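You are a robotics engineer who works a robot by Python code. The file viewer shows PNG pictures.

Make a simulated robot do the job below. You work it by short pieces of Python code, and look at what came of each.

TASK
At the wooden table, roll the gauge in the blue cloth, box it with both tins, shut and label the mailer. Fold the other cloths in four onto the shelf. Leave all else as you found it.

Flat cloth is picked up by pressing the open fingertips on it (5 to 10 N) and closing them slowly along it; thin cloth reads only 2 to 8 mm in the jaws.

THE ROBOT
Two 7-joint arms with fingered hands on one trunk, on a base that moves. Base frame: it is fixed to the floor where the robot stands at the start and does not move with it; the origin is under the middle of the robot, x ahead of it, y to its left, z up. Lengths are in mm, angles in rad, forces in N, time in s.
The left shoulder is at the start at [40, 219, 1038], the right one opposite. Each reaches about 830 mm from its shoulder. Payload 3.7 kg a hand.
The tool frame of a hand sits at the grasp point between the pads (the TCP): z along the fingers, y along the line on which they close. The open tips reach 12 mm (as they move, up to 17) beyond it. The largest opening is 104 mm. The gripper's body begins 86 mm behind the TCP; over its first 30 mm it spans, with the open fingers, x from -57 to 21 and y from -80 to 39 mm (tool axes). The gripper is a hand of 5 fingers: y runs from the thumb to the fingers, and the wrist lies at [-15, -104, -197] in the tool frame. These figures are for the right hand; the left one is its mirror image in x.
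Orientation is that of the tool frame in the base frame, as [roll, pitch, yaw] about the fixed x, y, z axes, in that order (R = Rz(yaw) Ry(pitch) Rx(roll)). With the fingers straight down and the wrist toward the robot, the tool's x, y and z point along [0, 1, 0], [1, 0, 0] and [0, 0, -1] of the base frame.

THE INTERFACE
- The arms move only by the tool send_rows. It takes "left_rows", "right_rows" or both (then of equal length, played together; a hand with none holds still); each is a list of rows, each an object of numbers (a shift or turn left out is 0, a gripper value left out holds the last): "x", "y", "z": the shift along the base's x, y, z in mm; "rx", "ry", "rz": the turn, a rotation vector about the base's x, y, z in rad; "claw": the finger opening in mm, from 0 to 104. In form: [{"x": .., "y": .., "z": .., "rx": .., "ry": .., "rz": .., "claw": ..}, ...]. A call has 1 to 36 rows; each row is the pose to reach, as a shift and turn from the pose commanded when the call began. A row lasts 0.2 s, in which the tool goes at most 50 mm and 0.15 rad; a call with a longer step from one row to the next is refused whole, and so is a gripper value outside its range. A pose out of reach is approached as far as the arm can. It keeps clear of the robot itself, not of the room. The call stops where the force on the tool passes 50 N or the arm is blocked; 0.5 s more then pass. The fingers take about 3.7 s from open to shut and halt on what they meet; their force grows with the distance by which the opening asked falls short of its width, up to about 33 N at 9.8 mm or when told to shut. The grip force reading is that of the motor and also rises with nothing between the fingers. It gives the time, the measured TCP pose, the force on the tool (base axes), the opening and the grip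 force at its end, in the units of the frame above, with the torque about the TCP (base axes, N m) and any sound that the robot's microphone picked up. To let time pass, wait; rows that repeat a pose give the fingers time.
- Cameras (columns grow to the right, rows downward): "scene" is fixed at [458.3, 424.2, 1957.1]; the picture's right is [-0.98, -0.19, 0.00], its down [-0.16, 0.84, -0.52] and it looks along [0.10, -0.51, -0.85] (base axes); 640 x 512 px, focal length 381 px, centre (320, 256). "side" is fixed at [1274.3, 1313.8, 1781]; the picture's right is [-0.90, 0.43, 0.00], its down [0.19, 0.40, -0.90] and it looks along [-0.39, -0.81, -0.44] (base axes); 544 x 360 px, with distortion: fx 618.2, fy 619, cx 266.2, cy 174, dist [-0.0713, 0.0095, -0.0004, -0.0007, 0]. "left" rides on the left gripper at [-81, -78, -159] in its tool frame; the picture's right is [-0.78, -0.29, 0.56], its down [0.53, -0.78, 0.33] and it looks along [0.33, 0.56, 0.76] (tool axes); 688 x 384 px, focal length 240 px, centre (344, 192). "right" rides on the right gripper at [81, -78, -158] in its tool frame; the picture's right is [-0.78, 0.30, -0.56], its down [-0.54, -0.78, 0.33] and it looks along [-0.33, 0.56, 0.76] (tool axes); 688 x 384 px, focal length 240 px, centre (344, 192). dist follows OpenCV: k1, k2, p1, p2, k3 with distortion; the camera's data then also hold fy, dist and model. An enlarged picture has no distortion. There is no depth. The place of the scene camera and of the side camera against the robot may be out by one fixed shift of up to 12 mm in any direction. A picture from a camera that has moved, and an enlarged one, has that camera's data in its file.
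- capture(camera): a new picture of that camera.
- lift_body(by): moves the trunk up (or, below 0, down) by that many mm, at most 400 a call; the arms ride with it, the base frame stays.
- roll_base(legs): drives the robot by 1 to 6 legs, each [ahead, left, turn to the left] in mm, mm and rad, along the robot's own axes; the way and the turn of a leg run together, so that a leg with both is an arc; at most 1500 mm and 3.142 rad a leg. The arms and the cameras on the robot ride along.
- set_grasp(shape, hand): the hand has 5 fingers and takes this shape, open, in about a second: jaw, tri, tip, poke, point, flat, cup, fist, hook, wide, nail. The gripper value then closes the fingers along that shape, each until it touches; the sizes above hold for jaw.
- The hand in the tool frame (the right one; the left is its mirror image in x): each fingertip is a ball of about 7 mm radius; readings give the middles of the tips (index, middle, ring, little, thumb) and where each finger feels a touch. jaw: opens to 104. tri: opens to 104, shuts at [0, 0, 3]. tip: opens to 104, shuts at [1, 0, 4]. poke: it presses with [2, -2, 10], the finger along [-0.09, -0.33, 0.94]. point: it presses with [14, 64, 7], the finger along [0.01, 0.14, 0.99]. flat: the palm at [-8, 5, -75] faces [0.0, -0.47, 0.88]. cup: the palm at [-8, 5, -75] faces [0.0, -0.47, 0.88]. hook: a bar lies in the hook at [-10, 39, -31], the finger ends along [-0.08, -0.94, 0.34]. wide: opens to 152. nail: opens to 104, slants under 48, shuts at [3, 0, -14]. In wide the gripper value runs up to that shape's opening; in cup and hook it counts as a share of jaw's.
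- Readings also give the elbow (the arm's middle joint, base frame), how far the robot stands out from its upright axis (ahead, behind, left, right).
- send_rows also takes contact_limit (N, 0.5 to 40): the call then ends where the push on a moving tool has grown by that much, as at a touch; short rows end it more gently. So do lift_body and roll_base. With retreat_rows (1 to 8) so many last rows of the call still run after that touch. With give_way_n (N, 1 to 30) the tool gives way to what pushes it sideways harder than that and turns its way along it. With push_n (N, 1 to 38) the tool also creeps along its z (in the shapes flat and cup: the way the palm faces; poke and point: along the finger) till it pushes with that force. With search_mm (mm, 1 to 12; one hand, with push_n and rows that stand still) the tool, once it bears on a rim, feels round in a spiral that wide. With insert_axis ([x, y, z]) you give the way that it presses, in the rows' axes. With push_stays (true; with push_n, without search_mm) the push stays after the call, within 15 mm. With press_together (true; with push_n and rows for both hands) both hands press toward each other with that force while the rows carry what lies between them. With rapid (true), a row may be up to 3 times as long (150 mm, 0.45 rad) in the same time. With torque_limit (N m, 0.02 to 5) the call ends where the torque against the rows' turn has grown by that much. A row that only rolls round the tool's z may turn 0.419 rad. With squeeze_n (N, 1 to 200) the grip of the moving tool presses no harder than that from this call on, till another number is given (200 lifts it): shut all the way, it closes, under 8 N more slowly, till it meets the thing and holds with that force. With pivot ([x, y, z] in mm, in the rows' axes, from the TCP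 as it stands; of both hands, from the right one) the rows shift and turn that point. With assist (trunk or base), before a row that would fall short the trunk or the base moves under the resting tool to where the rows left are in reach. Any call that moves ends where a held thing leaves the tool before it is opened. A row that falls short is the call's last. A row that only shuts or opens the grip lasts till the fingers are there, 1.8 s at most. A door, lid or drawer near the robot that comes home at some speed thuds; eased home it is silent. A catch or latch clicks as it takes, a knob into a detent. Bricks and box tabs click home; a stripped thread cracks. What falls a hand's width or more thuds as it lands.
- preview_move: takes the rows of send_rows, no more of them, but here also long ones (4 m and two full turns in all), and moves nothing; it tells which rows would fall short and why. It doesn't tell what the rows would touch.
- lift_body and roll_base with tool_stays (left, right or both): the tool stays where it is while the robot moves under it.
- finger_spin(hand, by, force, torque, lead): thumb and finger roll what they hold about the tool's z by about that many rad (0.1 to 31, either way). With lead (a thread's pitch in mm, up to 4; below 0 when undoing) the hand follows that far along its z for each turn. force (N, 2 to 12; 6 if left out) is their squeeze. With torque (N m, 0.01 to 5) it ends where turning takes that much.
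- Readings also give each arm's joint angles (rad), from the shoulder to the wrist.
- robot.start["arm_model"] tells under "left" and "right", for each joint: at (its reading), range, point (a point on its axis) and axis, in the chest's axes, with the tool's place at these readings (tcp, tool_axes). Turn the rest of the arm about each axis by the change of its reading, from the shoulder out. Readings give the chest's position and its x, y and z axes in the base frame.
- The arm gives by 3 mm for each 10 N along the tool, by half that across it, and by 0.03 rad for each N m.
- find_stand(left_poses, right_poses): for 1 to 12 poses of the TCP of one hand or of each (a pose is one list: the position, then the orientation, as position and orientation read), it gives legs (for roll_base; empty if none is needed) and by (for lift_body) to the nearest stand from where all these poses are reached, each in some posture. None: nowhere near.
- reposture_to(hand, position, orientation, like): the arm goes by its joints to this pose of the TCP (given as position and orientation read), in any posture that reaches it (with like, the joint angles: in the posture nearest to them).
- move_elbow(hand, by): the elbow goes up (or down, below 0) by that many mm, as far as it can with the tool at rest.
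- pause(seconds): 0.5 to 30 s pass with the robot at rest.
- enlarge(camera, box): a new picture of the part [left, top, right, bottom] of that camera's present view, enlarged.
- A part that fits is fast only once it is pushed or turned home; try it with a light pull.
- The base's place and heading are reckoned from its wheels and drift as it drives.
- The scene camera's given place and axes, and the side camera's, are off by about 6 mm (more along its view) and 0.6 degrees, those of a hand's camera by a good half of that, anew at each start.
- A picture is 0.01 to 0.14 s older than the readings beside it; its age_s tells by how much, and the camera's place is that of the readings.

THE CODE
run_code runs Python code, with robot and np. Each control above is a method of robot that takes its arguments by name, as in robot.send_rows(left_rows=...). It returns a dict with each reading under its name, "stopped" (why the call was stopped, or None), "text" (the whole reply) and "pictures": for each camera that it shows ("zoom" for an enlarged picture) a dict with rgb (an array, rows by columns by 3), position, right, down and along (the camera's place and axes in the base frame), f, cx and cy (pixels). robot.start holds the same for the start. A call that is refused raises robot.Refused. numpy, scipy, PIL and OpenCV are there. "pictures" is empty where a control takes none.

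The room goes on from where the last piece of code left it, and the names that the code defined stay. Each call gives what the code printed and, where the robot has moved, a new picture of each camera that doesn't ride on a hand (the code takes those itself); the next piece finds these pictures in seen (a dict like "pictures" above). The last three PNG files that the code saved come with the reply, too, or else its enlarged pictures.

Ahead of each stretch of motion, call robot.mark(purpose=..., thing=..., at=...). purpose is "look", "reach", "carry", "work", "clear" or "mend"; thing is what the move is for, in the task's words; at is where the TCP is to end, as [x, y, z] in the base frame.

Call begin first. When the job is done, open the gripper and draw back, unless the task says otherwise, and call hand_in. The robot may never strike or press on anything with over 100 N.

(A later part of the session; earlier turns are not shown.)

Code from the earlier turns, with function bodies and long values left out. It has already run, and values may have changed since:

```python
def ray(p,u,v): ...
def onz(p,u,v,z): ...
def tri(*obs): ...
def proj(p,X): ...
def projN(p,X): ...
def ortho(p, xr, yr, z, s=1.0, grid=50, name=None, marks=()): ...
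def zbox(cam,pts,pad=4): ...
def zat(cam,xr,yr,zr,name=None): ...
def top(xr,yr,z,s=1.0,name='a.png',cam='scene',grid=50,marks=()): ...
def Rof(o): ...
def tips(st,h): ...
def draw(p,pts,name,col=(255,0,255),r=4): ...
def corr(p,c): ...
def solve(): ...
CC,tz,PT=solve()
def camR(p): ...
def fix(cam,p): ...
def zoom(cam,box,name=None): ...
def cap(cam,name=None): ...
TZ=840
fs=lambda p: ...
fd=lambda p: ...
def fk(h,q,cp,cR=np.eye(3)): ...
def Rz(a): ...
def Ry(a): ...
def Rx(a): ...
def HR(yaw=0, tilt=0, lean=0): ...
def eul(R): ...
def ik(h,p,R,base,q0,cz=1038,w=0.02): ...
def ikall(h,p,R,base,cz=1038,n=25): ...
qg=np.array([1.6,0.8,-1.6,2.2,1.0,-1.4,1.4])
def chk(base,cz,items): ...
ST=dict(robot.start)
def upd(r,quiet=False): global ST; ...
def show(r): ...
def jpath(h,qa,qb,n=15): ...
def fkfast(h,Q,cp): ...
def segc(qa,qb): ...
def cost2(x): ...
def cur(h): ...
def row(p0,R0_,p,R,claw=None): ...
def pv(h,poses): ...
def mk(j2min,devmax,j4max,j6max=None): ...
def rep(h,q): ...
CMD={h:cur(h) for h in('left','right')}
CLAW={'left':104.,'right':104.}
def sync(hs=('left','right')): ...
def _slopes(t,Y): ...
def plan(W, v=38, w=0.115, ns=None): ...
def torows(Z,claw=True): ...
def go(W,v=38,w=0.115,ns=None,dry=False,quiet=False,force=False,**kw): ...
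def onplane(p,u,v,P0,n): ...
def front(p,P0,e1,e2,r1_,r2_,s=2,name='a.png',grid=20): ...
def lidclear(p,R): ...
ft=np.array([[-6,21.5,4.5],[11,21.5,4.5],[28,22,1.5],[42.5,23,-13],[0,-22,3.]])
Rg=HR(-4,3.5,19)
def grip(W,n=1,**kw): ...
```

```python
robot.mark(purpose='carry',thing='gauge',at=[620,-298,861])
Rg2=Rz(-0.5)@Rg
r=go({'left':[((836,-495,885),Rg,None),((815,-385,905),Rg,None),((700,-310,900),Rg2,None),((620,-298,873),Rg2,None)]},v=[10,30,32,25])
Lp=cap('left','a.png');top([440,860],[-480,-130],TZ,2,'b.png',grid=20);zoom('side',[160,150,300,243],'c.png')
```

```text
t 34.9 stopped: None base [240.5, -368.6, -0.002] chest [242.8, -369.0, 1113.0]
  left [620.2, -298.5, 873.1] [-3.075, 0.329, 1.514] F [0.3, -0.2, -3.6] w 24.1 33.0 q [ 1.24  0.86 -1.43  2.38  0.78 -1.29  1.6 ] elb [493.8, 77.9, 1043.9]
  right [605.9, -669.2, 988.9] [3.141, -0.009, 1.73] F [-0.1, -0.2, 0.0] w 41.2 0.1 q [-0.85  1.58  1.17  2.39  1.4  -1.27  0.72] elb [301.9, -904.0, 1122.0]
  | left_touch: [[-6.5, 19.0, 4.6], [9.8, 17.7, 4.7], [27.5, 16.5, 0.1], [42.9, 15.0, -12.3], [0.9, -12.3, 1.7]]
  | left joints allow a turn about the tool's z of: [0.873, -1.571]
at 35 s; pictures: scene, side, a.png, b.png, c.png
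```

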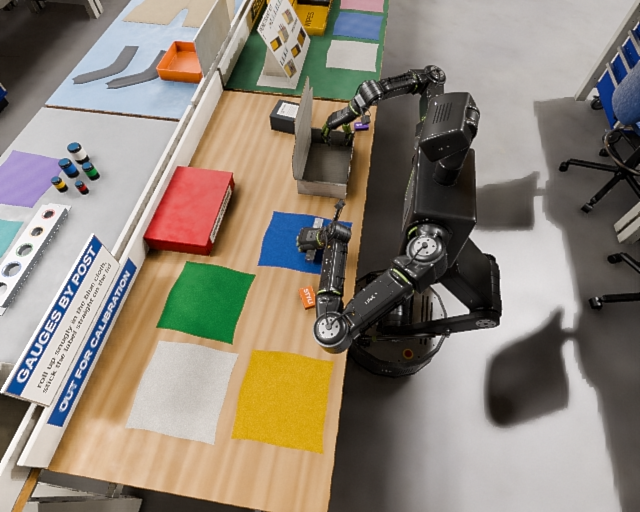

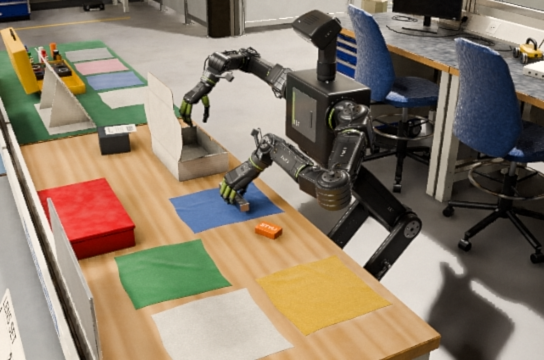

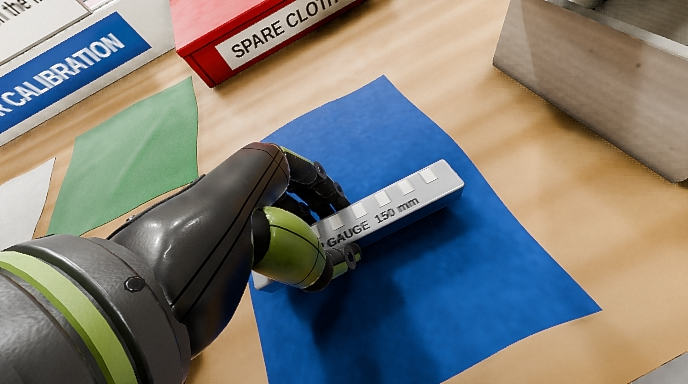

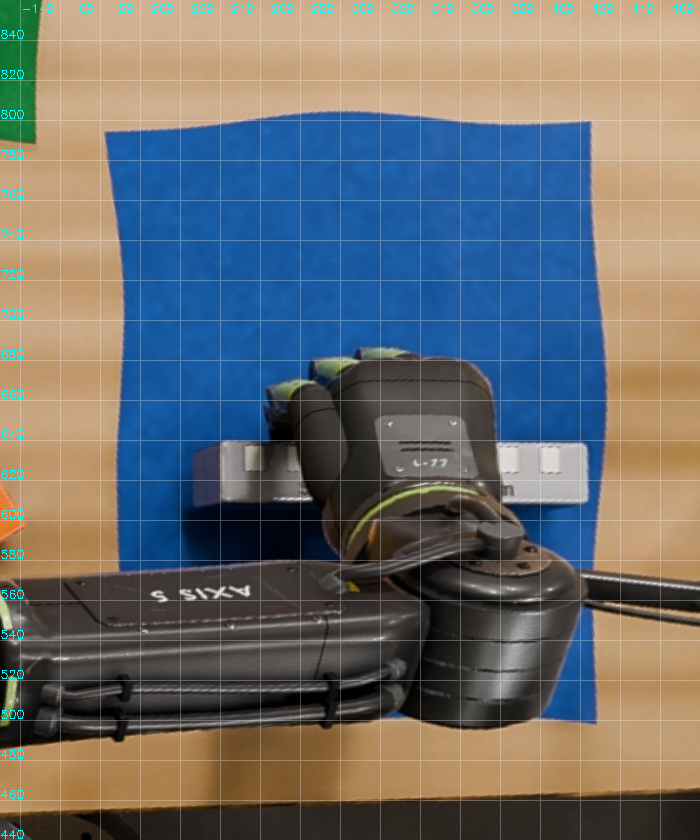

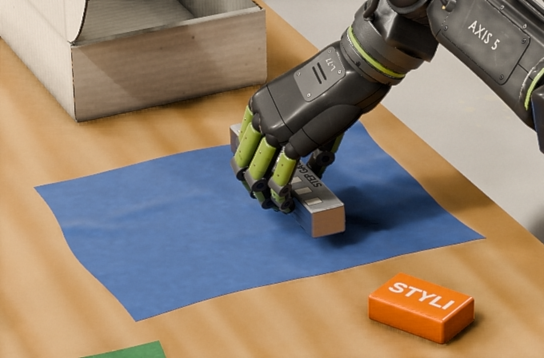

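```python
Rg3=Rz(1.5)@Rg2
r=go({'left':[((620,-299,858),Rg3,None)]},v=4,contact_limit=3.5)
p,R=CMD['left']
robot.mark(purpose='clear',thing='gauge',at=[620,-260,935])
grip({'left':42})
print(ST['left_fingertips'])
W={'left':[(p+[0,2,32],R,None),((630,-283,935),HR(0,0,8),None)],'right':[((610,-600,985),HR(8,0,-2),None),((630,-462,945),HR(0,0,-8),None)]}
go(W,dry=True)
```

```text
t 36.5 stopped: stopped in row 4 (left hand): the force on the tool changed by as much as was asked; the commanded pose now lies on the row's line, as far along as the tool got base [240.5, -368.6, -0.002] chest [242.8, -369.0, 1113.0]
  left [620.2, -299.4, 859.3] [-3.077, 0.333, 1.536] F [0.0, -0.2, -2.5] w 24.1 32.8 q [ 1.2   0.85 -1.45  2.38  0.72 -1.29  1.64] elb [492.0, 75.9, 1034.1]
  right [605.8, -669.3, 988.9] [3.141, -0.009, 1.73] F [-0.1, 0.0, 0.1] w 41.2 0.0 q [-0.85  1.58  1.17  2.39  1.4  -1.27  0.72] elb [301.9, -904.0, 1122.0]
  | left_touch: [[-7.1, 19.5, 4.5], [9.5, 17.8, 3.9], [26.8, 16.4, -0.1], [42.4, 14.7, -11.8], [0.9, -12.2, 1.8]]
  | left joints allow a turn about the tool's z of: [0.873, -1.571]
  | stopped in row 4 (left hand): the force on the tool changed by as much as was asked; the commanded pose now lies on the row's line, as far along as the tool got
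t 37.6 stopped: None base [240.5, -368.6, -0.002] chest [242.5, -369.1, 1113.0]
  left [619.7, -299.3, 859.7] [-3.077, 0.333, 1.538] F [0.2, -0.1, 0.2] w 43.1 0.0 q [ 1.2   0.85 -1.45  2.38  0.72 -1.29  1.64] elb [492.0, 76.0, 1035.1]
  right [605.6, -669.3, 989.0] [3.141, -0.009, 1.73] F [-0.2, 0.0, 0.0] w 41.2 0.1 q [-0.85  1.58  1.17  2.39  1.4  -1.27  0.72] elb [301.9, -904.0, 1122.0]
  | left_mean force: [0.02, -0.11, -0.72]
  | right_mean force: [-0.16, -0.03, -0.01]
  | left joints allow a turn about the tool's z of: [0.873, -1.571]
[[-6.5, 27.4, 3.5], [10.3, 27.9, 4.5], [27.3, 29.4, 0.1], [43.0, 31.0, -11.6], [0.2, -30.1, 2.8]]
rows 6 every row is in reach
at 38 s; pictures: scene, side
```

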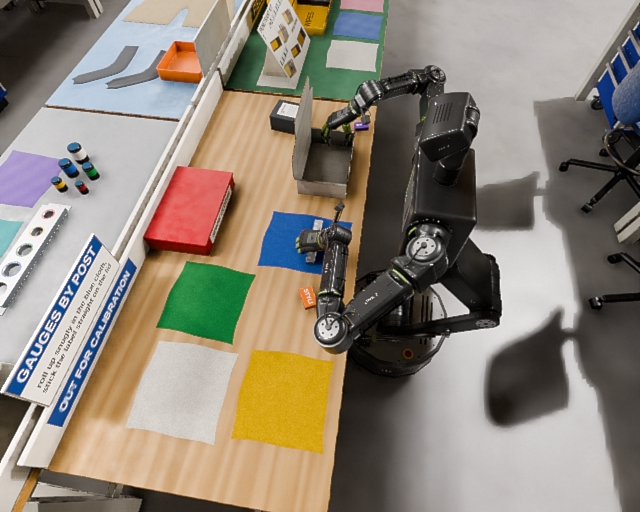

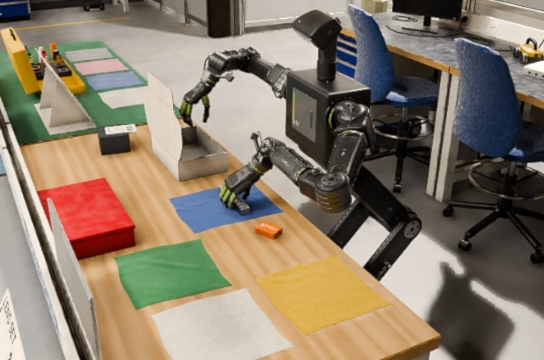

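```python
RL=HR(-5,-1,5);RR=HR(5,-1,-5)
robot.mark(purpose='reach',thing='blue cloth',at=[530,-220,925])
W={'left':[(p+[0,2,32],R,None),((630,-283,925),RL,None)],'right':[((610,-600,985),HR(8,0,-2),None),((630,-460,925),RR,None)]}
go(W,ns=[3,5])
upd(robot.roll_base(legs=[[-100,62,0]]));sync()
Lp=cap('left','a.png');Rp=cap('right','b.png');top([440,860],[-480,-130],TZ,2,'c.png',grid=20)
```

```text
t 40.4 stopped: None base [240.5, -368.6, -0.002] chest [243.3, -368.3, 1112.4]
  left [629.9, -282.4, 924.9] [3.124, 0.085, 1.482] F [0.0, -0.1, 0.0] w 42.8 0.1 q [ 1.43  0.74 -1.4   2.4   0.9  -1.6   1.54] elb [528.0, 50.0, 1083.1]
  right [629.9, -463.8, 924.4] [3.122, -0.087, 1.66] F [0.2, 0.0, 0.4] w 41.2 0.0 q [-1.02  2.47  1.01  2.41  0.98 -1.12  1.86] elb [507.0, -770.8, 1241.0]
  | left joints allow a turn about the tool's z of: [4.363, -1.396]
  | right joints allow a turn about the tool's z of: [0.349, -0.873]
t 42.1 stopped: None base [139.5, -308.6, -0.004] chest [140.6, -306.0, 1112.5]
  left [527.2, -220.8, 925.2] [3.124, 0.085, 1.48] F [0.3, -0.2, -0.3] w 42.8 0.0 q [ 1.43  0.74 -1.4   2.4   0.9  -1.6   1.54] elb [426.9, 110.9, 1083.0]
  right [526.7, -401.7, 925.3] [3.121, -0.085, 1.658] F [0.1, -0.1, -0.1] w 41.2 0.1 q [-1.01  2.47  1.01  2.42  0.98 -1.12  1.86] elb [404.1, -710.0, 1241.2]
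at 42 s; pictures: scene, side, a.png, b.png, c.png
```

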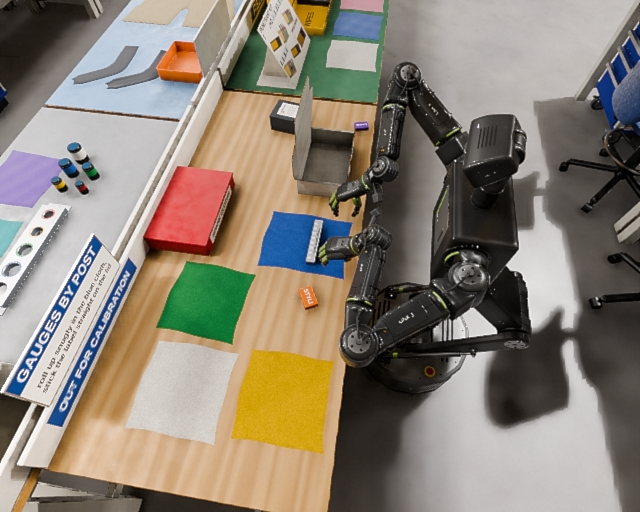

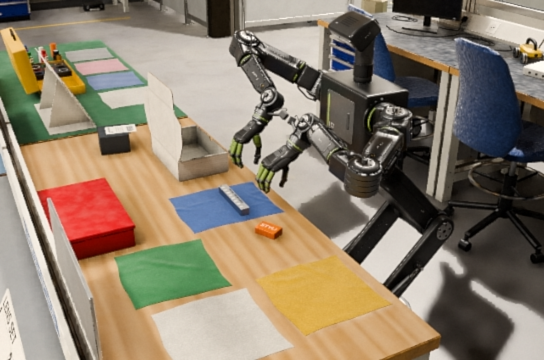

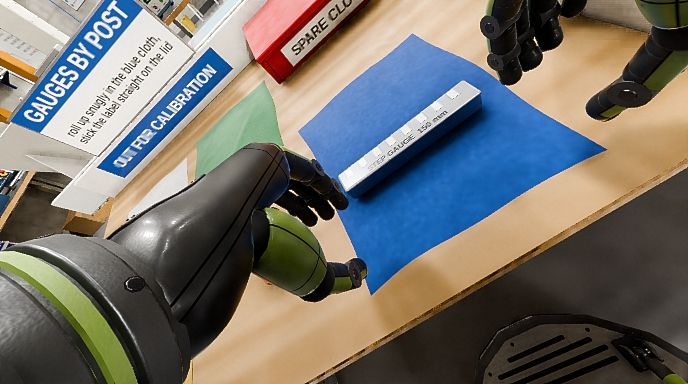

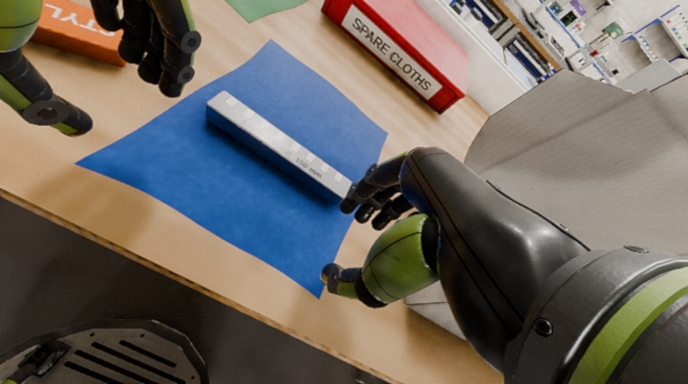

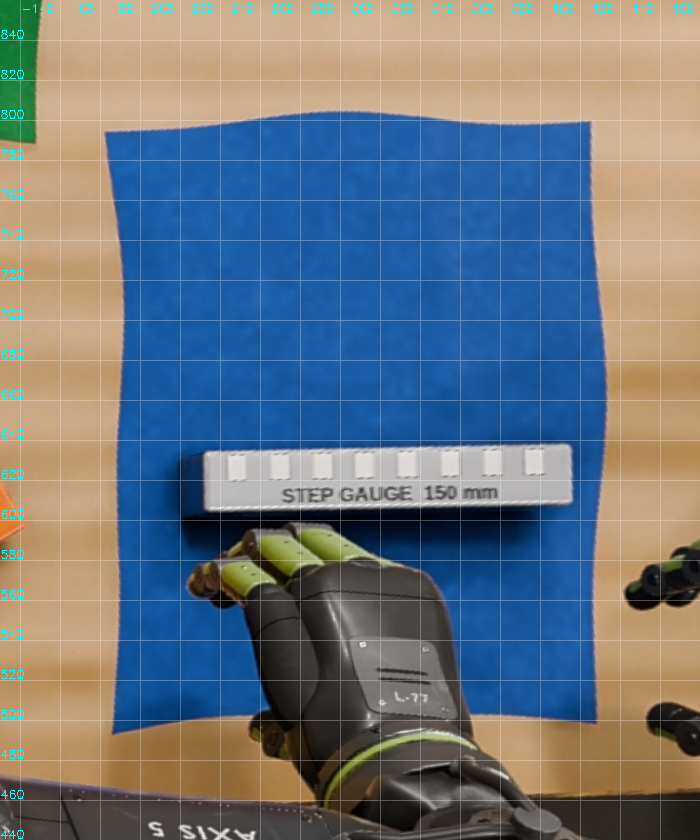

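```python
print('L',onz(Lp,371,296,841),onz(Lp,607,150,841),onz(Lp,413,34,841),onz(Lp,298,133,841))
print('R',onz(Rp,74,163,841),onz(Rp,319,298,841),onz(Rp,388,133,841),onz(Rp,270,39,841))
print(PT['bNL'],PT['bNR'],PT['bFR'],PT['bFL'])
pv('right',[((537,-396,845),RR),((557,-396,845),RR),((570,-396,900),HR(5,10,-5)),((620,-396,900),HR(5,30,-5)),((655,-396,862),HR(5,40,-5)),((690,-396,900),HR(5,30,-5))])
q0=np.array(ST['right_joint angles']);cp=np.array(ST['chest position'])
q,e,pts,m=ik('right',np.array([530,-400,925.]),RR,cp[:2],qg,cp[2]);print(q,pts[3]);print(segc(q0,q)[0:2],segc(q0,q)[4].round())
```

```text
L [ 495.38 -190.77  841.  ] [ 500.18 -431.79  841.  ] [ 796.83 -429.12  841.  ] [ 790.65 -187.75  841.  ]
R [ 491.65 -194.29  841.  ] [ 496.72 -431.18  841.  ] [ 783.31 -427.54  841.  ] [ 778.52 -194.85  841.  ]
[ 493.09 -185.57  841.23] [ 498.03 -426.87  840.75] [ 799.11 -424.18  841.03] [ 793.76 -182.42  841.04]
right hand would fall short: row 1, 2, 4, 5, 6 (row 1: joint 1, 2 at its end (1 is at the shoulder); short by 15.0 mm and 0.0 rad; another posture of the arm reaches the last pose; with assist the robot looks for a place from which the rows are in reach)
right fingertips at the last pose, as now bent (base frame): [[712.0, -388.0, 883.0], [713.0, -405.0, 881.0], [717.0, -421.0, 883.0], [725.0, -437.0, 891.0], [664.0, -399.0, 912.0]]
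[ 1.66  0.79 -1.65  2.4   0.94 -1.43  1.62] [ 416.47 -734.33 1134.01]
(np.float64(271.8335362929061), np.float64(10.494508799125697)) [[ 526. -399.  927.]
 [ 558. -489.  951.]
 [ 565. -568.  971.]
 [ 557. -628.  980.]
 [ 544. -663.  973.]
 [ 535. -670.  956.]
 [ 533. -652.  936.]
 [ 537. -613.  921.]
 [ 543. -561.  915.]
 [ 545. -505.  915.]
 [ 542. -454.  920.]
 [ 535. -417.  923.]
 [ 530. -400.  925.]]
at 42 s; pictures: scene, side
```

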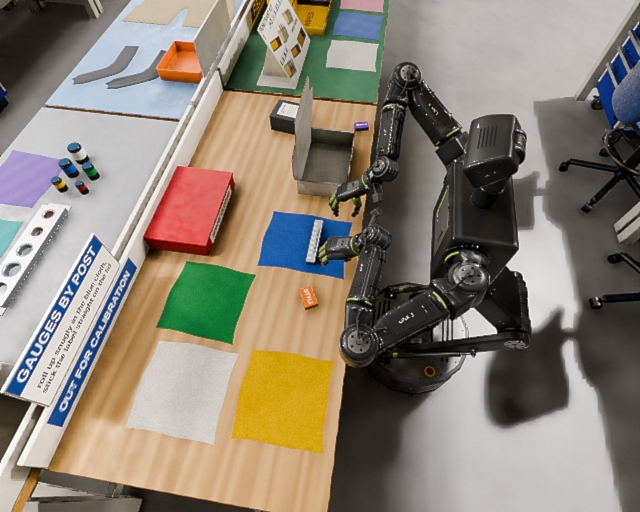

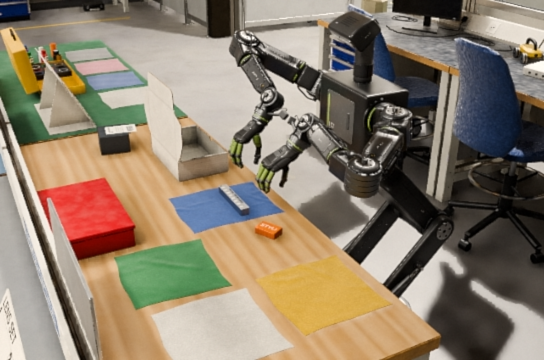

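```python
for pa in[(520,-450,1000),(500,-500,1000)]:
  qa=ik('right',np.array(pa,float),RR,cp[:2],q0,cp[2],w=8)[0]
  for pb in[(540,-450,995),(520,-520,995),(500,-580,995),(560,-540,995)]:
    q,e,pts,m=ik('right',np.array(pb,float),RR,cp[:2],qg,cp[2]);s=segc(qa,q);print(pa,qa,pb,q,np.round(s[:2]),s[4][:,0].max().round(),s[4][:,1].min().round())
```

```text
(520, -450, 1000) [-0.8   2.21  1.07  2.43  1.31 -1.13  1.51] (540, -450, 995) [ 1.83  0.98 -1.54  2.37  1.22 -1.39  1.38] [172.   5.] 541.0 -621.0
(520, -450, 1000) [-0.8   2.21  1.07  2.43  1.31 -1.13  1.51] (520, -520, 995) [ 1.69  1.27 -1.37  2.43  1.28 -1.37  1.14] [112.   3.] 532.0 -630.0
(520, -450, 1000) [-0.8   2.21  1.07  2.43  1.31 -1.13  1.51] (500, -580, 995) [ 1.32  1.52 -0.97  2.44  1.38 -1.3   0.89] [62.  0.] 530.0 -637.0
(520, -450, 1000) [-0.8   2.21  1.07  2.43  1.31 -1.13  1.51] (560, -540, 995) [ 1.63  1.26 -1.34  2.28  1.28 -1.32  1.  ] [114.   4.] 560.0 -647.0
(500, -500, 1000) [-0.76  1.96  1.07  2.5   1.34 -1.19  1.32] (540, -450, 995) [ 1.83  0.98 -1.54  2.37  1.22 -1.39  1.38] [92.  7.] 540.0 -591.0
(500, -500, 1000) [-0.76  1.96  1.07  2.5   1.34 -1.19  1.32] (520, -520, 995) [ 1.69  1.27 -1.37  2.43  1.28 -1.37  1.14] [81.  4.] 520.0 -599.0
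(500, -500, 1000) [-0.76  1.96  1.07  2.5   1.34 -1.19  1.32] (500, -580, 995) [ 1.32  1.52 -0.97  2.44  1.38 -1.3   0.89] [33.  0.] 503.0 -610.0
(500, -500, 1000) [-0.76  1.96  1.07  2.5   1.34 -1.19  1.32] (560, -540, 995) [ 1.63  1.26 -1.34  2.28  1.28 -1.32  1.  ] [85.  5.] 560.0 -613.0
at 42 s; pictures: none, as the robot has not moved
```

```python
robot.mark(purpose='mend',thing='blue cloth',at=[540,-450,990])
go({'right':[((515,-480,1000),RR,None)]},ns=[4],quiet=True)
cp=np.array(ST['chest position'])
q,e,pts,m=ik('right',np.array([545,-440,990.]),RR,cp[:2],qg,cp[2])
rep('right',q);sync()
```

```text
t 48.7 stopped: None base [139.5, -308.6, -0.004] chest [141.8, -307.1, 1112.3]
  left [528.1, -221.4, 925.2] [3.126, 0.085, 1.48] F [0.0, 0.0, -0.1] w 42.8 0.1 q [ 1.44  0.74 -1.4   2.4   0.9  -1.6   1.54] elb [427.1, 111.1, 1083.1]
  right [544.9, -442.0, 989.7] [3.124, -0.087, 1.651] F [0.0, -0.3, 0.2] w 41.2 0.1 q [ 1.78  0.93 -1.51  2.35  1.19 -1.43  1.41] elb [380.0, -769.0, 1157.9]
at 49 s; pictures: scene, side
```

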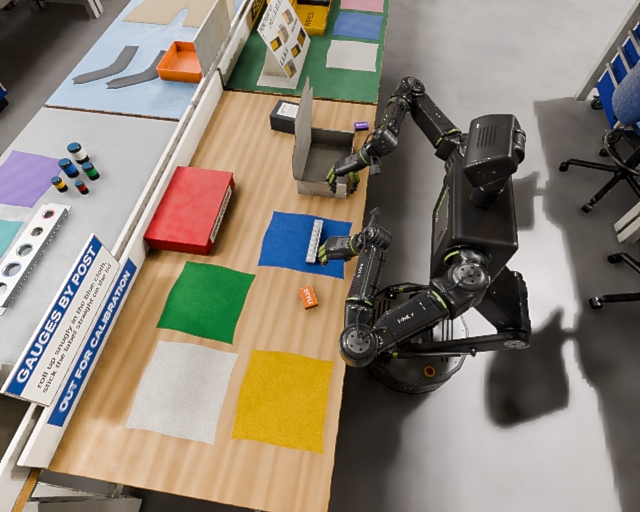

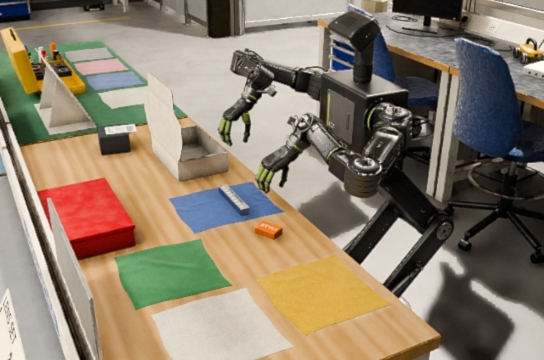

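```python
robot.mark(purpose='reach',thing='blue cloth',at=[538,-224,852])
go({'left':[((534,-223,895),RL,None),((538,-224,855),RL,None)],'right':[((539,-404,905),RR,None),((538,-402,855),RR,None)]},v=[30,12],quiet=True)
r=upd(robot.send_rows(left_rows=[{}]*5,right_rows=[{}]*5,push_n=7));sync()
print(tips(ST,'left').round(1),tips(ST,'right').round(1))
cap('left','a.png');cap('right','b.png');zoom('side',[200,160,300,226],'c.png')
```

```text
t 52.0 stopped: None base [139.5, -308.6, -0.004] chest [140.4, -306.7, 1112.5]
  left [537.6, -224.5, 851.0] [3.124, 0.084, 1.48] F [-0.4, 0.8, 7.3] w 43.1 0.0 q [ 1.26  0.74 -1.52  2.33  0.64 -1.49  1.54] elb [419.2, 108.9, 1038.1]
  right [537.5, -400.7, 849.0] [3.126, -0.091, 1.664] F [-0.4, -0.8, 8.5] w 42.0 0.0 q [ 1.45  0.77 -1.74  2.34  0.67 -1.36  1.64] elb [417.0, -734.1, 1081.8]
  | left_mean force: [-0.01, 0.44, 4.48]
  | right_mean force: [-0.15, -0.3, 3.61]
  | left joints allow a turn about the tool's z of: [4.363, -1.396]
  | right joints allow a turn about the tool's z of: [1.396, -1.047]
[[ 564.3 -233.7  848.5]
 [ 566.4 -217.2  846.1]
 [ 569.3 -200.   849.1]
 [ 572.2 -183.6  859.5]
 [ 508.8 -221.5  847.4]] [[ 564.3 -391.9  846.6]
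 [ 566.4 -408.5  844.6]
 [ 568.5 -424.5  846.8]
 [ 572.3 -440.6  857.4]
 [ 508.5 -404.   845.1]]
at 52 s; pictures: scene, side, a.png, b.png, c.png
```

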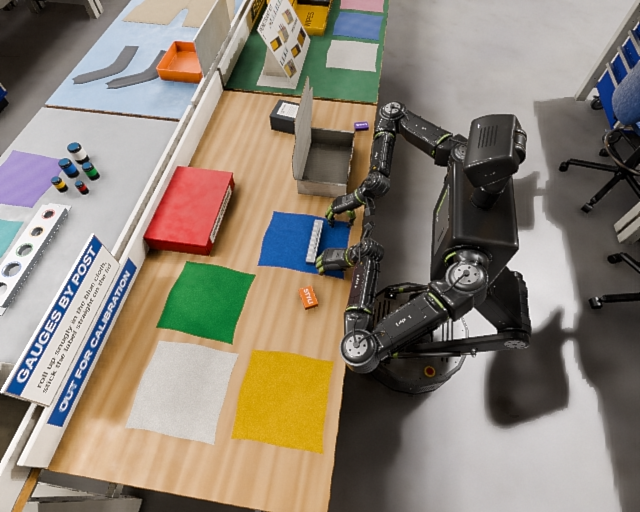

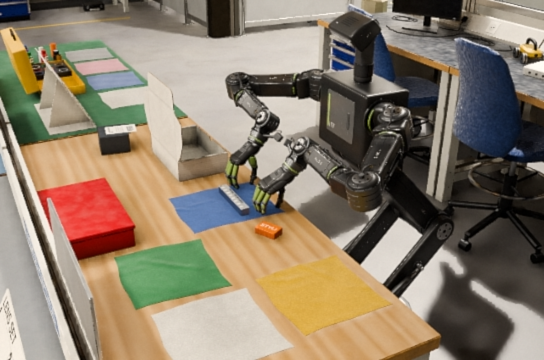

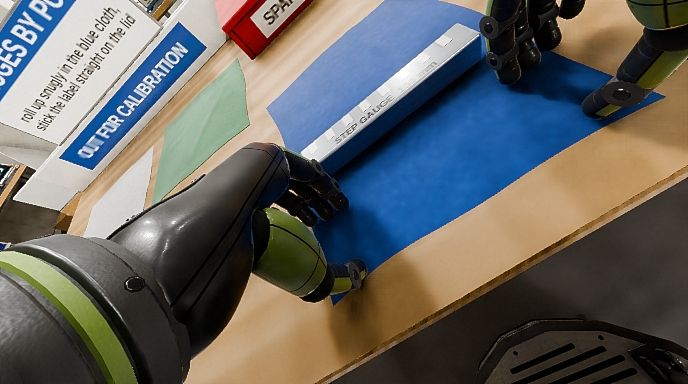

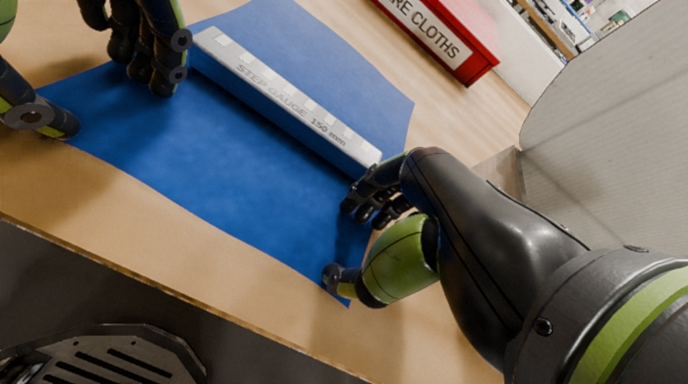

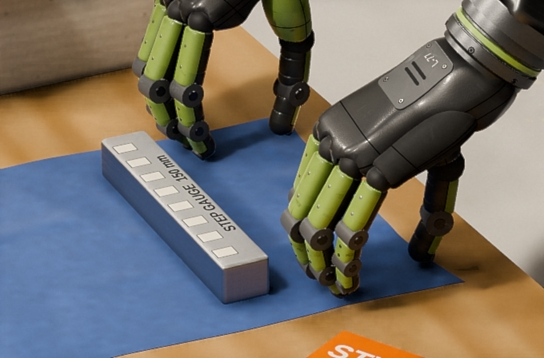

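```python
print(ST['left_ft_torque'],ST['right_ft_torque'])
robot.mark(purpose='work',thing='blue cloth',at=[556,-226,851])
def pinchrows(h,c0,share,n=10):
    p,R=CMD[h];d=R[:,1].copy();d[2]=0;d/=np.linalg.norm(d)
    rows=[]
    for i in range(1,n+1):
        c=c0*(1-i/n);s=d*share*min(c0-c,c0-4)
        rows.append(dict(x=float(s[0]),y=float(s[1]),claw=float(c)))
    return rows+[rows[-1]]
r=upd(robot.send_rows(left_rows=pinchrows('left',42,0.5),right_rows=pinchrows('right',42,0.5),push_n=7));sync();CLAW.update(left=0,right=0)
print(ST['left_ft_torque'],ST['right_ft_torque'])
cap('left','a.png');cap('right','b.png');zoom('side',[200,160,300,226],'c.png')
```

```text
[0.06, 0.24, -0.01] [-0.05, 0.24, 0.05]
t 54.6 stopped: stopped in row 10 (left hand): the held thing left the tool; the commanded pose is now the measured one base [139.5, -308.6, -0.004] chest [141.7, -306.7, 1112.3]
  left [557.3, -227.2, 848.6] [3.121, 0.085, 1.478] F [0.2, -0.5, 1.6] w 5.3 33.3 q [ 1.26  0.72 -1.51  2.27  0.64 -1.45  1.5 ] elb [421.1, 105.8, 1037.8]
  right [557.1, -397.8, 847.2] [3.119, -0.089, 1.667] F [0.2, 2.7, 1.4] w 3.4 33.1 q [ 1.45  0.75 -1.72  2.27  0.68 -1.32  1.6 ] elb [421.0, -730.0, 1081.1]
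  | left joints allow a turn about the tool's z of: [4.189, -1.571]
  | right joints allow a turn about the tool's z of: [1.571, -0.873]
  | stopped in row 10 (left hand): the held thing left the tool; the commanded pose is now the measured one
[0.01, -0.02, 0.0] [-0.06, 0.04, 0.04]
at 55 s; pictures: scene, side, a.png, b.png, c.png
```

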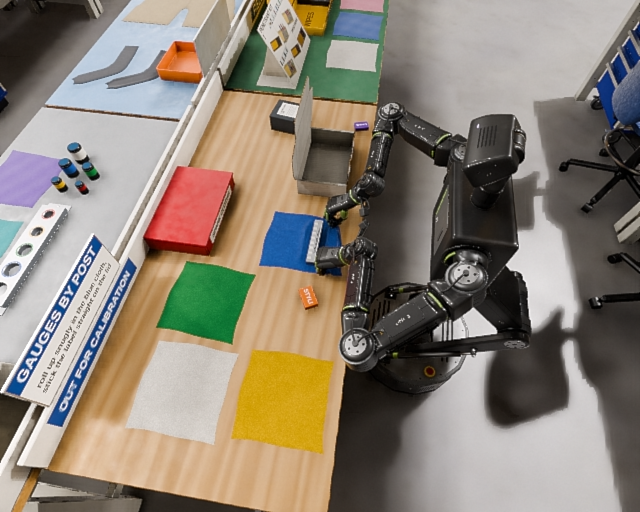

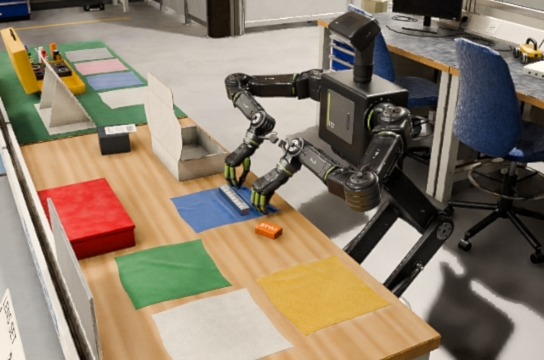

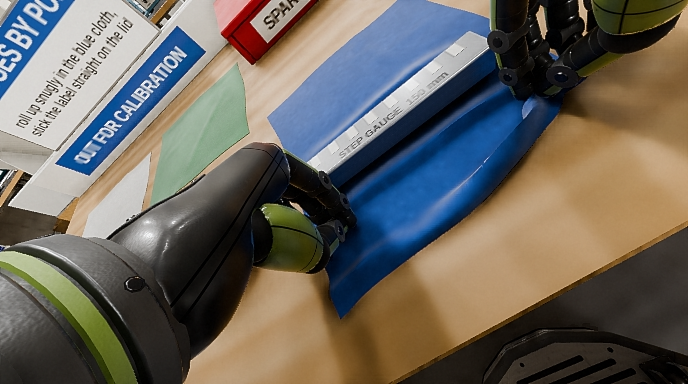

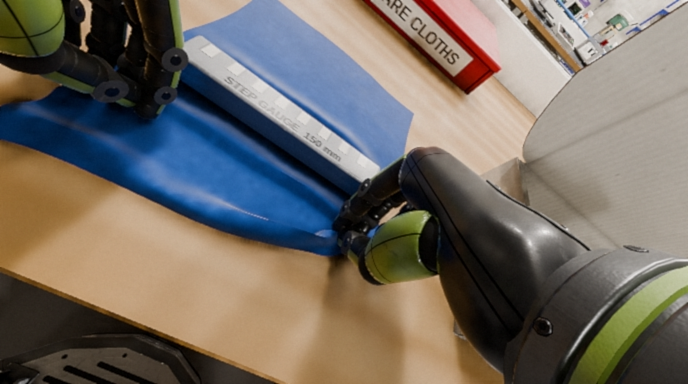

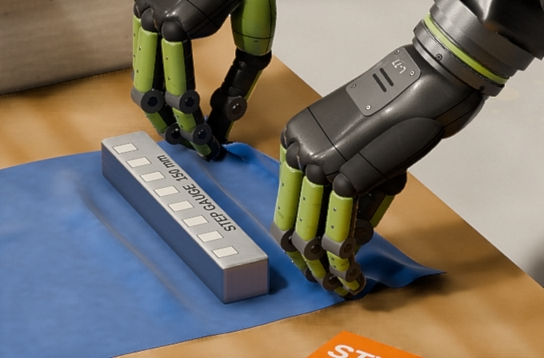

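```python
print(ST['left_fingertips'],ST['right_fingertips'])
zoom('right',[0,20,220,170],'a.png');zoom('left',[280,170,440,330],'b.png');top([440,860],[-480,-130],TZ,2,'c.png',grid=20)
```

```text
[[-7.3, 8.9, 3.3], [9.8, 6.5, 1.1], [27.1, 7.0, 0.0], [41.7, 9.5, -11.8], [-0.2, 6.9, -3.5]] [[6.3, 7.5, 3.2], [-11.9, 7.8, 2.0], [-28.3, 5.4, -0.1], [-41.9, 6.2, -12.1], [-0.1, -0.8, -1.5]]
at 56 s; pictures: a.png, b.png, c.png
```

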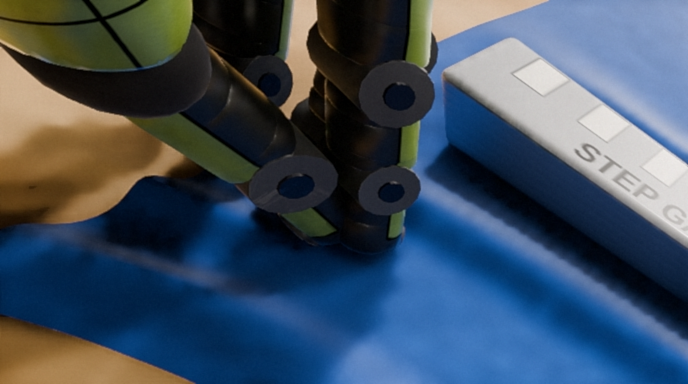

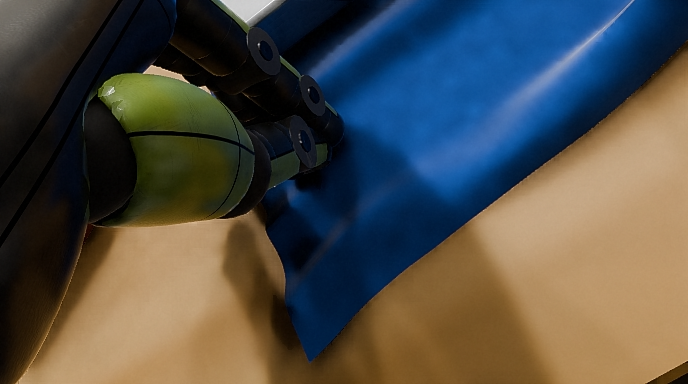

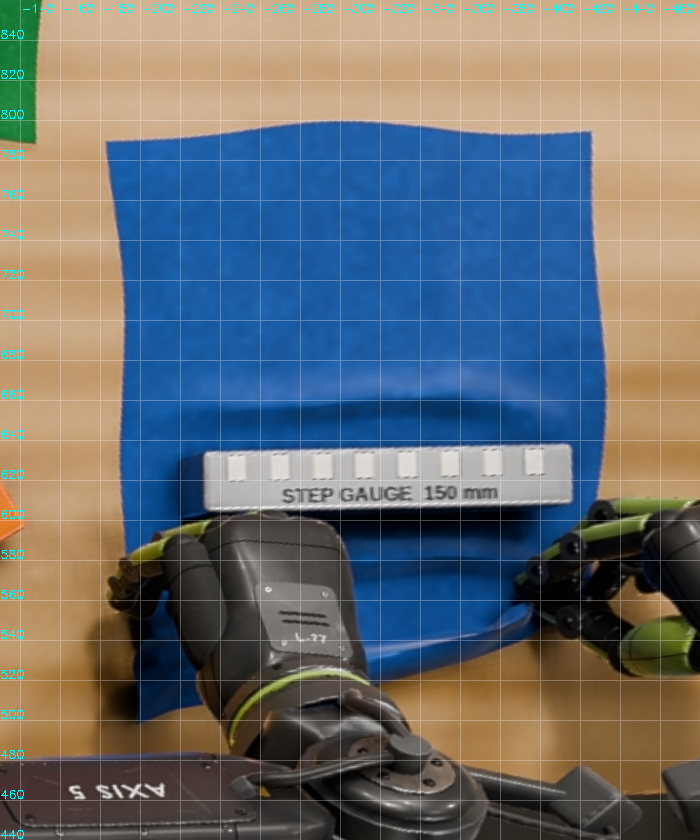

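```python
zoom('left',[440,30,620,170],'a.png');zoom('right',[280,180,420,280],'b.png');zoom('side',[240,192,295,228],'c.png')
```

```text
at 56 s; pictures: a.png, b.png, c.png
```

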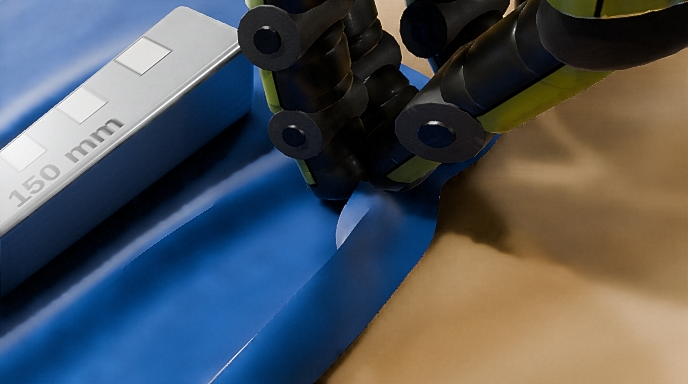

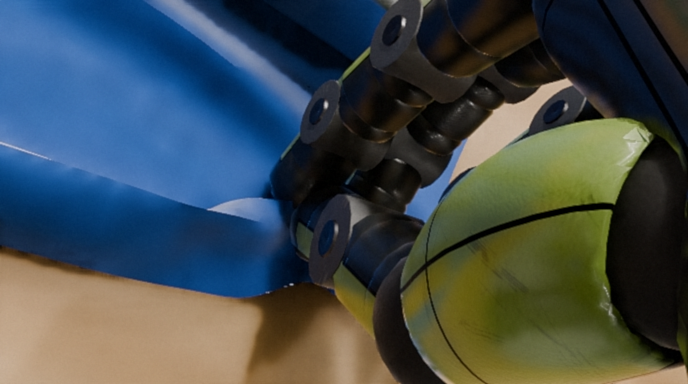

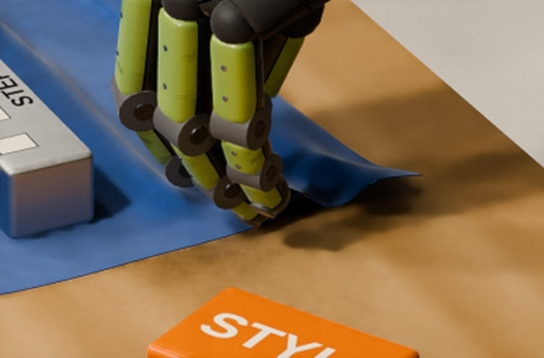

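```python
robot.mark(purpose='work',thing='blue cloth',at=[570,-226,880])
go({'left':[((559,-227,862),HR(-5,2,5),None),((570,-227,880),HR(-5,10,5),None)],'right':[((559,-398,861),HR(5,2,-5),None),((570,-398,879),HR(5,10,-5),None)]},v=7)
cap('left','a.png');cap('right','b.png');zoom('side',[200,160,300,226],'c.png')
```

```text
t 57.8 stopped: None base [139.5, -308.6, -0.004] chest [142.2, -307.0, 1112.5]
  left [569.0, -227.0, 879.7] [-2.968, 0.086, 1.497] F [0.0, -0.1, 0.0] w 0.0 3.6 q [ 1.36  0.68 -1.41  2.11  1.   -1.49  1.35] elb [434.9, 96.0, 1062.1]
  right [569.2, -398.1, 877.8] [-2.968, -0.091, 1.642] F [-0.3, -0.1, -0.1] w 2.5 32.9 q [ 1.55  0.72 -1.63  2.12  1.07 -1.33  1.41] elb [429.9, -721.1, 1105.7]
  | left joints allow a turn about the tool's z of: [3.84, -1.92]
  | right joints allow a turn about the tool's z of: [2.443, -3.84]
at 58 s; pictures: scene, side, a.png, b.png, c.png
```

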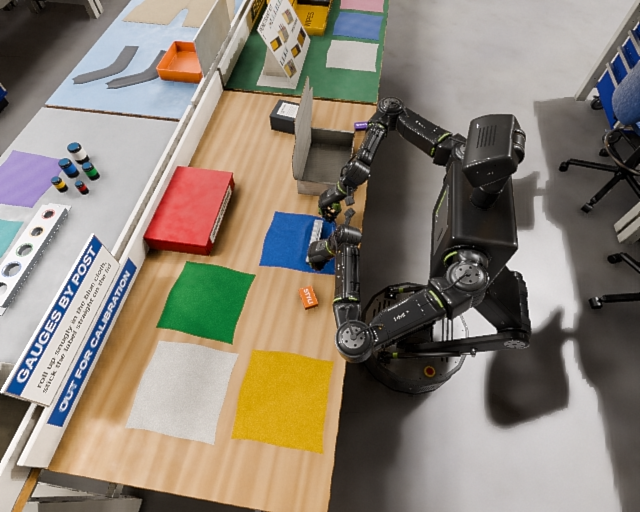

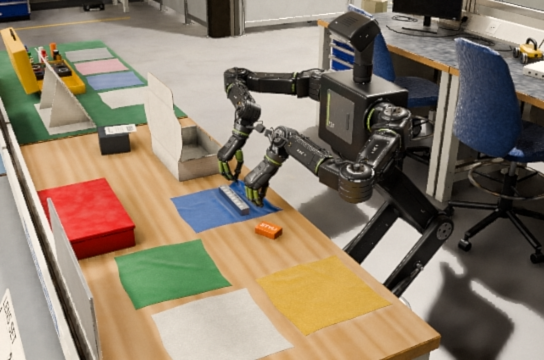

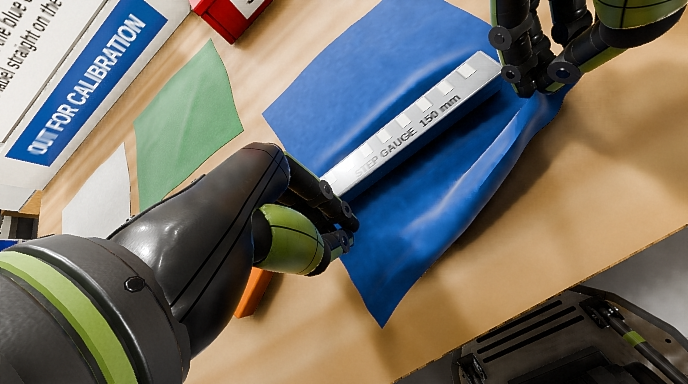

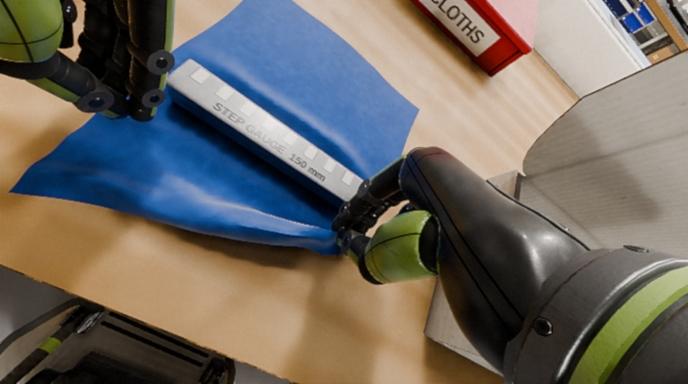

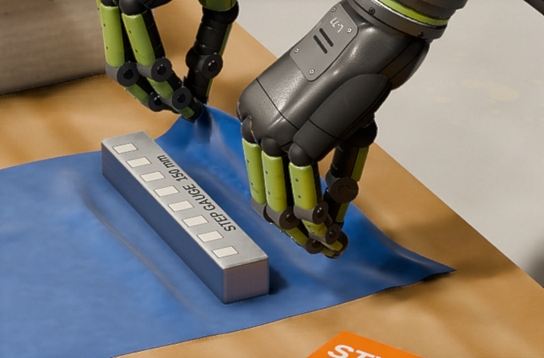

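```python
print(ST['left_fingertips'],ST['right_fingertips'])
lz=zoom('left',[320,40,620,340],'a.png');rz=zoom('right',[0,60,400,290],'b.png');sz=zoom('side',[215,172,300,228],'c.png')
```

```text
[[-7.2, 5.0, 5.3], [12.6, 2.2, 4.0], [27.8, 3.9, -0.4], [42.4, 5.0, -12.3], [0.5, -2.6, 0.9]] [[6.5, 6.9, 4.5], [-9.2, 8.5, 3.4], [-27.7, 3.7, -1.3], [-42.1, 5.1, -12.1], [-0.1, -0.8, -1.5]]
at 58 s; pictures: a.png, b.png, c.png
```

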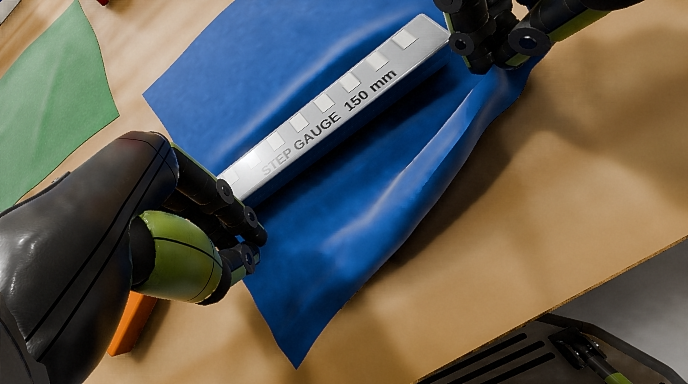

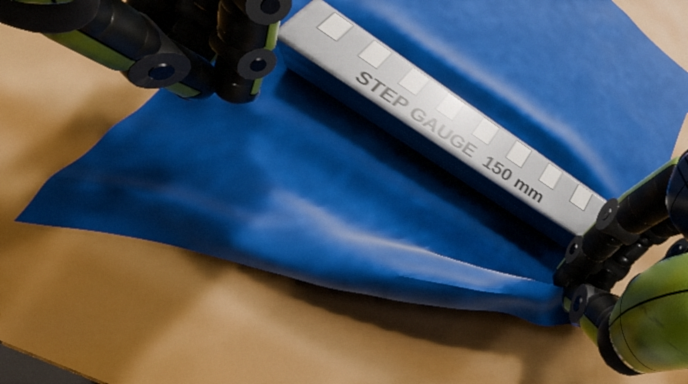

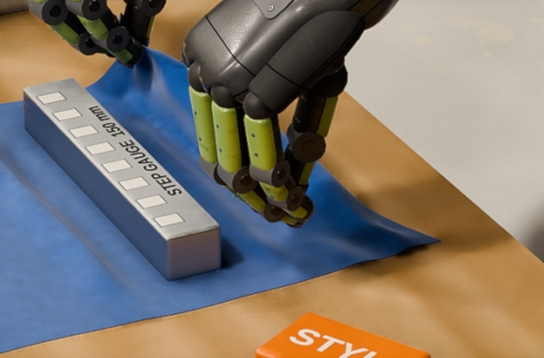

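```python
sc=zoom('scene',[300,205,370,280],'a.png')
print('corner',tri((lz,296,368),(rz,16,220),(sz,441,241)), tri((lz,296,368),(sz,441,241)),tri((rz,16,220),(sz,441,241)))
# edge points in the left picture, matched along epipolar lines to the right picture's edge
eR=np.array([(16,220),(100,232),(170,247),(240,264),(300,280),(380,298),(450,310),(500,312),(530,324),(570,326)],float)
eRr=np.array([np.interp(np.linspace(0,9,400),np.arange(10),eR[:,k]) for k in(0,1)]).T
for uv in[(325,325),(355,292),(385,262),(410,232),(440,193),(470,150),(500,112)]:
    b=min((tri((lz,*uv),(rz,*e)) for e in eRr),key=lambda t:t[1][0]);print(uv,b, [onz(lz,*uv,z)[:2].round() for z in(841,851,861)])
print('gauge L',onz(lz,422,14,865),onz(lz,450,37,865),'R',onz(rz,320,0,865),onz(rz,279,36,865))
```

```text
corner (array([ 490.29, -204.26,  838.46]), [4.7, 3.6, 1.2]) (array([ 492.36, -203.66,  838.63]), [2.9, 2.9]) (array([ 487.64, -204.51,  838.2 ]), [1.1, 1.1])
(325, 325) (array([ 525.25, -703.01, 2670.74]), [0.0, 0.0]) [array([ 509., -237.]), array([ 509., -240.]), array([ 509., -242.])]
(355, 292) (array([  337.18, -1068.78,  7307.75]), [0.7, 0.7]) [array([ 516., -265.]), array([ 516., -266.]), array([ 516., -268.])]
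(385, 262) (array([ 561.  , -289.22,  157.85]), [0.1, 0.1]) [array([ 523., -291.]), array([ 522., -291.]), array([ 521., -291.])]
(410, 232) (array([ 566.78, -355.87,  438.79]), [0.1, 0.1]) [array([ 530., -314.]), array([ 529., -313.]), array([ 528., -312.])]
(440, 193) (array([ 567.02, -387.45,  647.75]), [0.1, 0.1]) [array([ 540., -342.]), array([ 539., -340.]), array([ 538., -337.])]
(470, 150) (array([ 625.07, -509.59,  467.47]), [0.1, 0.1]) [array([ 552., -371.]), array([ 550., -367.]), array([ 548., -364.])]
(500, 112) (array([ 592.04, -460.83,  713.36]), [0.1, 0.1]) [array([ 562., -398.]), array([ 559., -393.]), array([ 557., -388.])]
gauge L [ 635.64 -400.83  865.  ] [ 610.35 -400.01  865.  ] R [ 621.97 -223.03  865.  ] [ 595.34 -224.52  865.  ]
at 58 s; pictures: a.png
```

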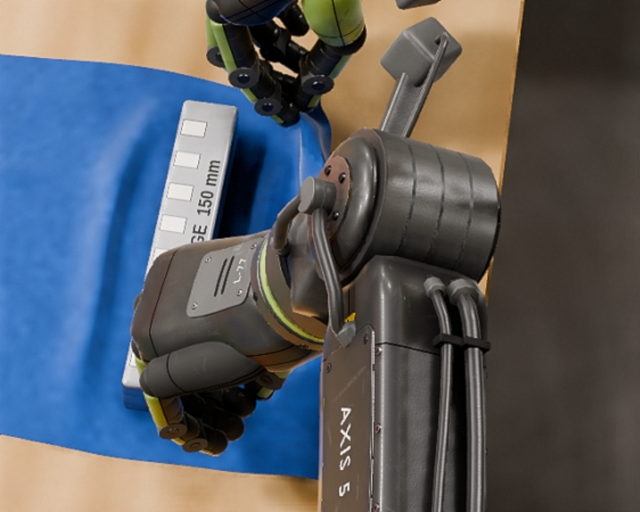

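```python
robot.mark(purpose='mend',thing='blue cloth',at=[528,-255,870])
go({'left':[((548,-240,888),HR(-2,4,5),22),((528,-255,878),HR(0,-1,5),46)],'right':[((578,-399,893),HR(5,15,-5),None),((588,-400,904),HR(5,20,-5),None)]},ns=[4,5])
lz=zoom('left',[300,0,640,384],'a.png');rz=zoom('right',[0,40,400,384],'b.png');sz=zoom('side',[215,165,305,225],'c.png')
```

```text
t 60.4 stopped: None base [139.5, -308.6, -0.004] chest [142.3, -306.8, 1111.5]
  left [527.5, -255.3, 877.5] [3.128, 0.089, 1.569] F [0.1, 0.0, -0.1] w 45.6 0.1 q [ 1.34  0.58 -1.5   2.34  0.72 -1.68  1.71] elb [451.1, 68.0, 1049.0]
  right [587.7, -400.5, 903.2] [-2.795, -0.084, 1.628] F [-0.6, 0.3, 0.1] w 2.5 32.5 q [ 1.62  0.66 -1.6   1.9   1.36 -1.38  1.22] elb [441.0, -705.1, 1125.0]
  | left joints allow a turn about the tool's z of: [4.538, -1.222]
  | right joints allow a turn about the tool's z of: [2.443, -2.618]
at 60 s; pictures: scene, side, a.png, b.png, c.png
```

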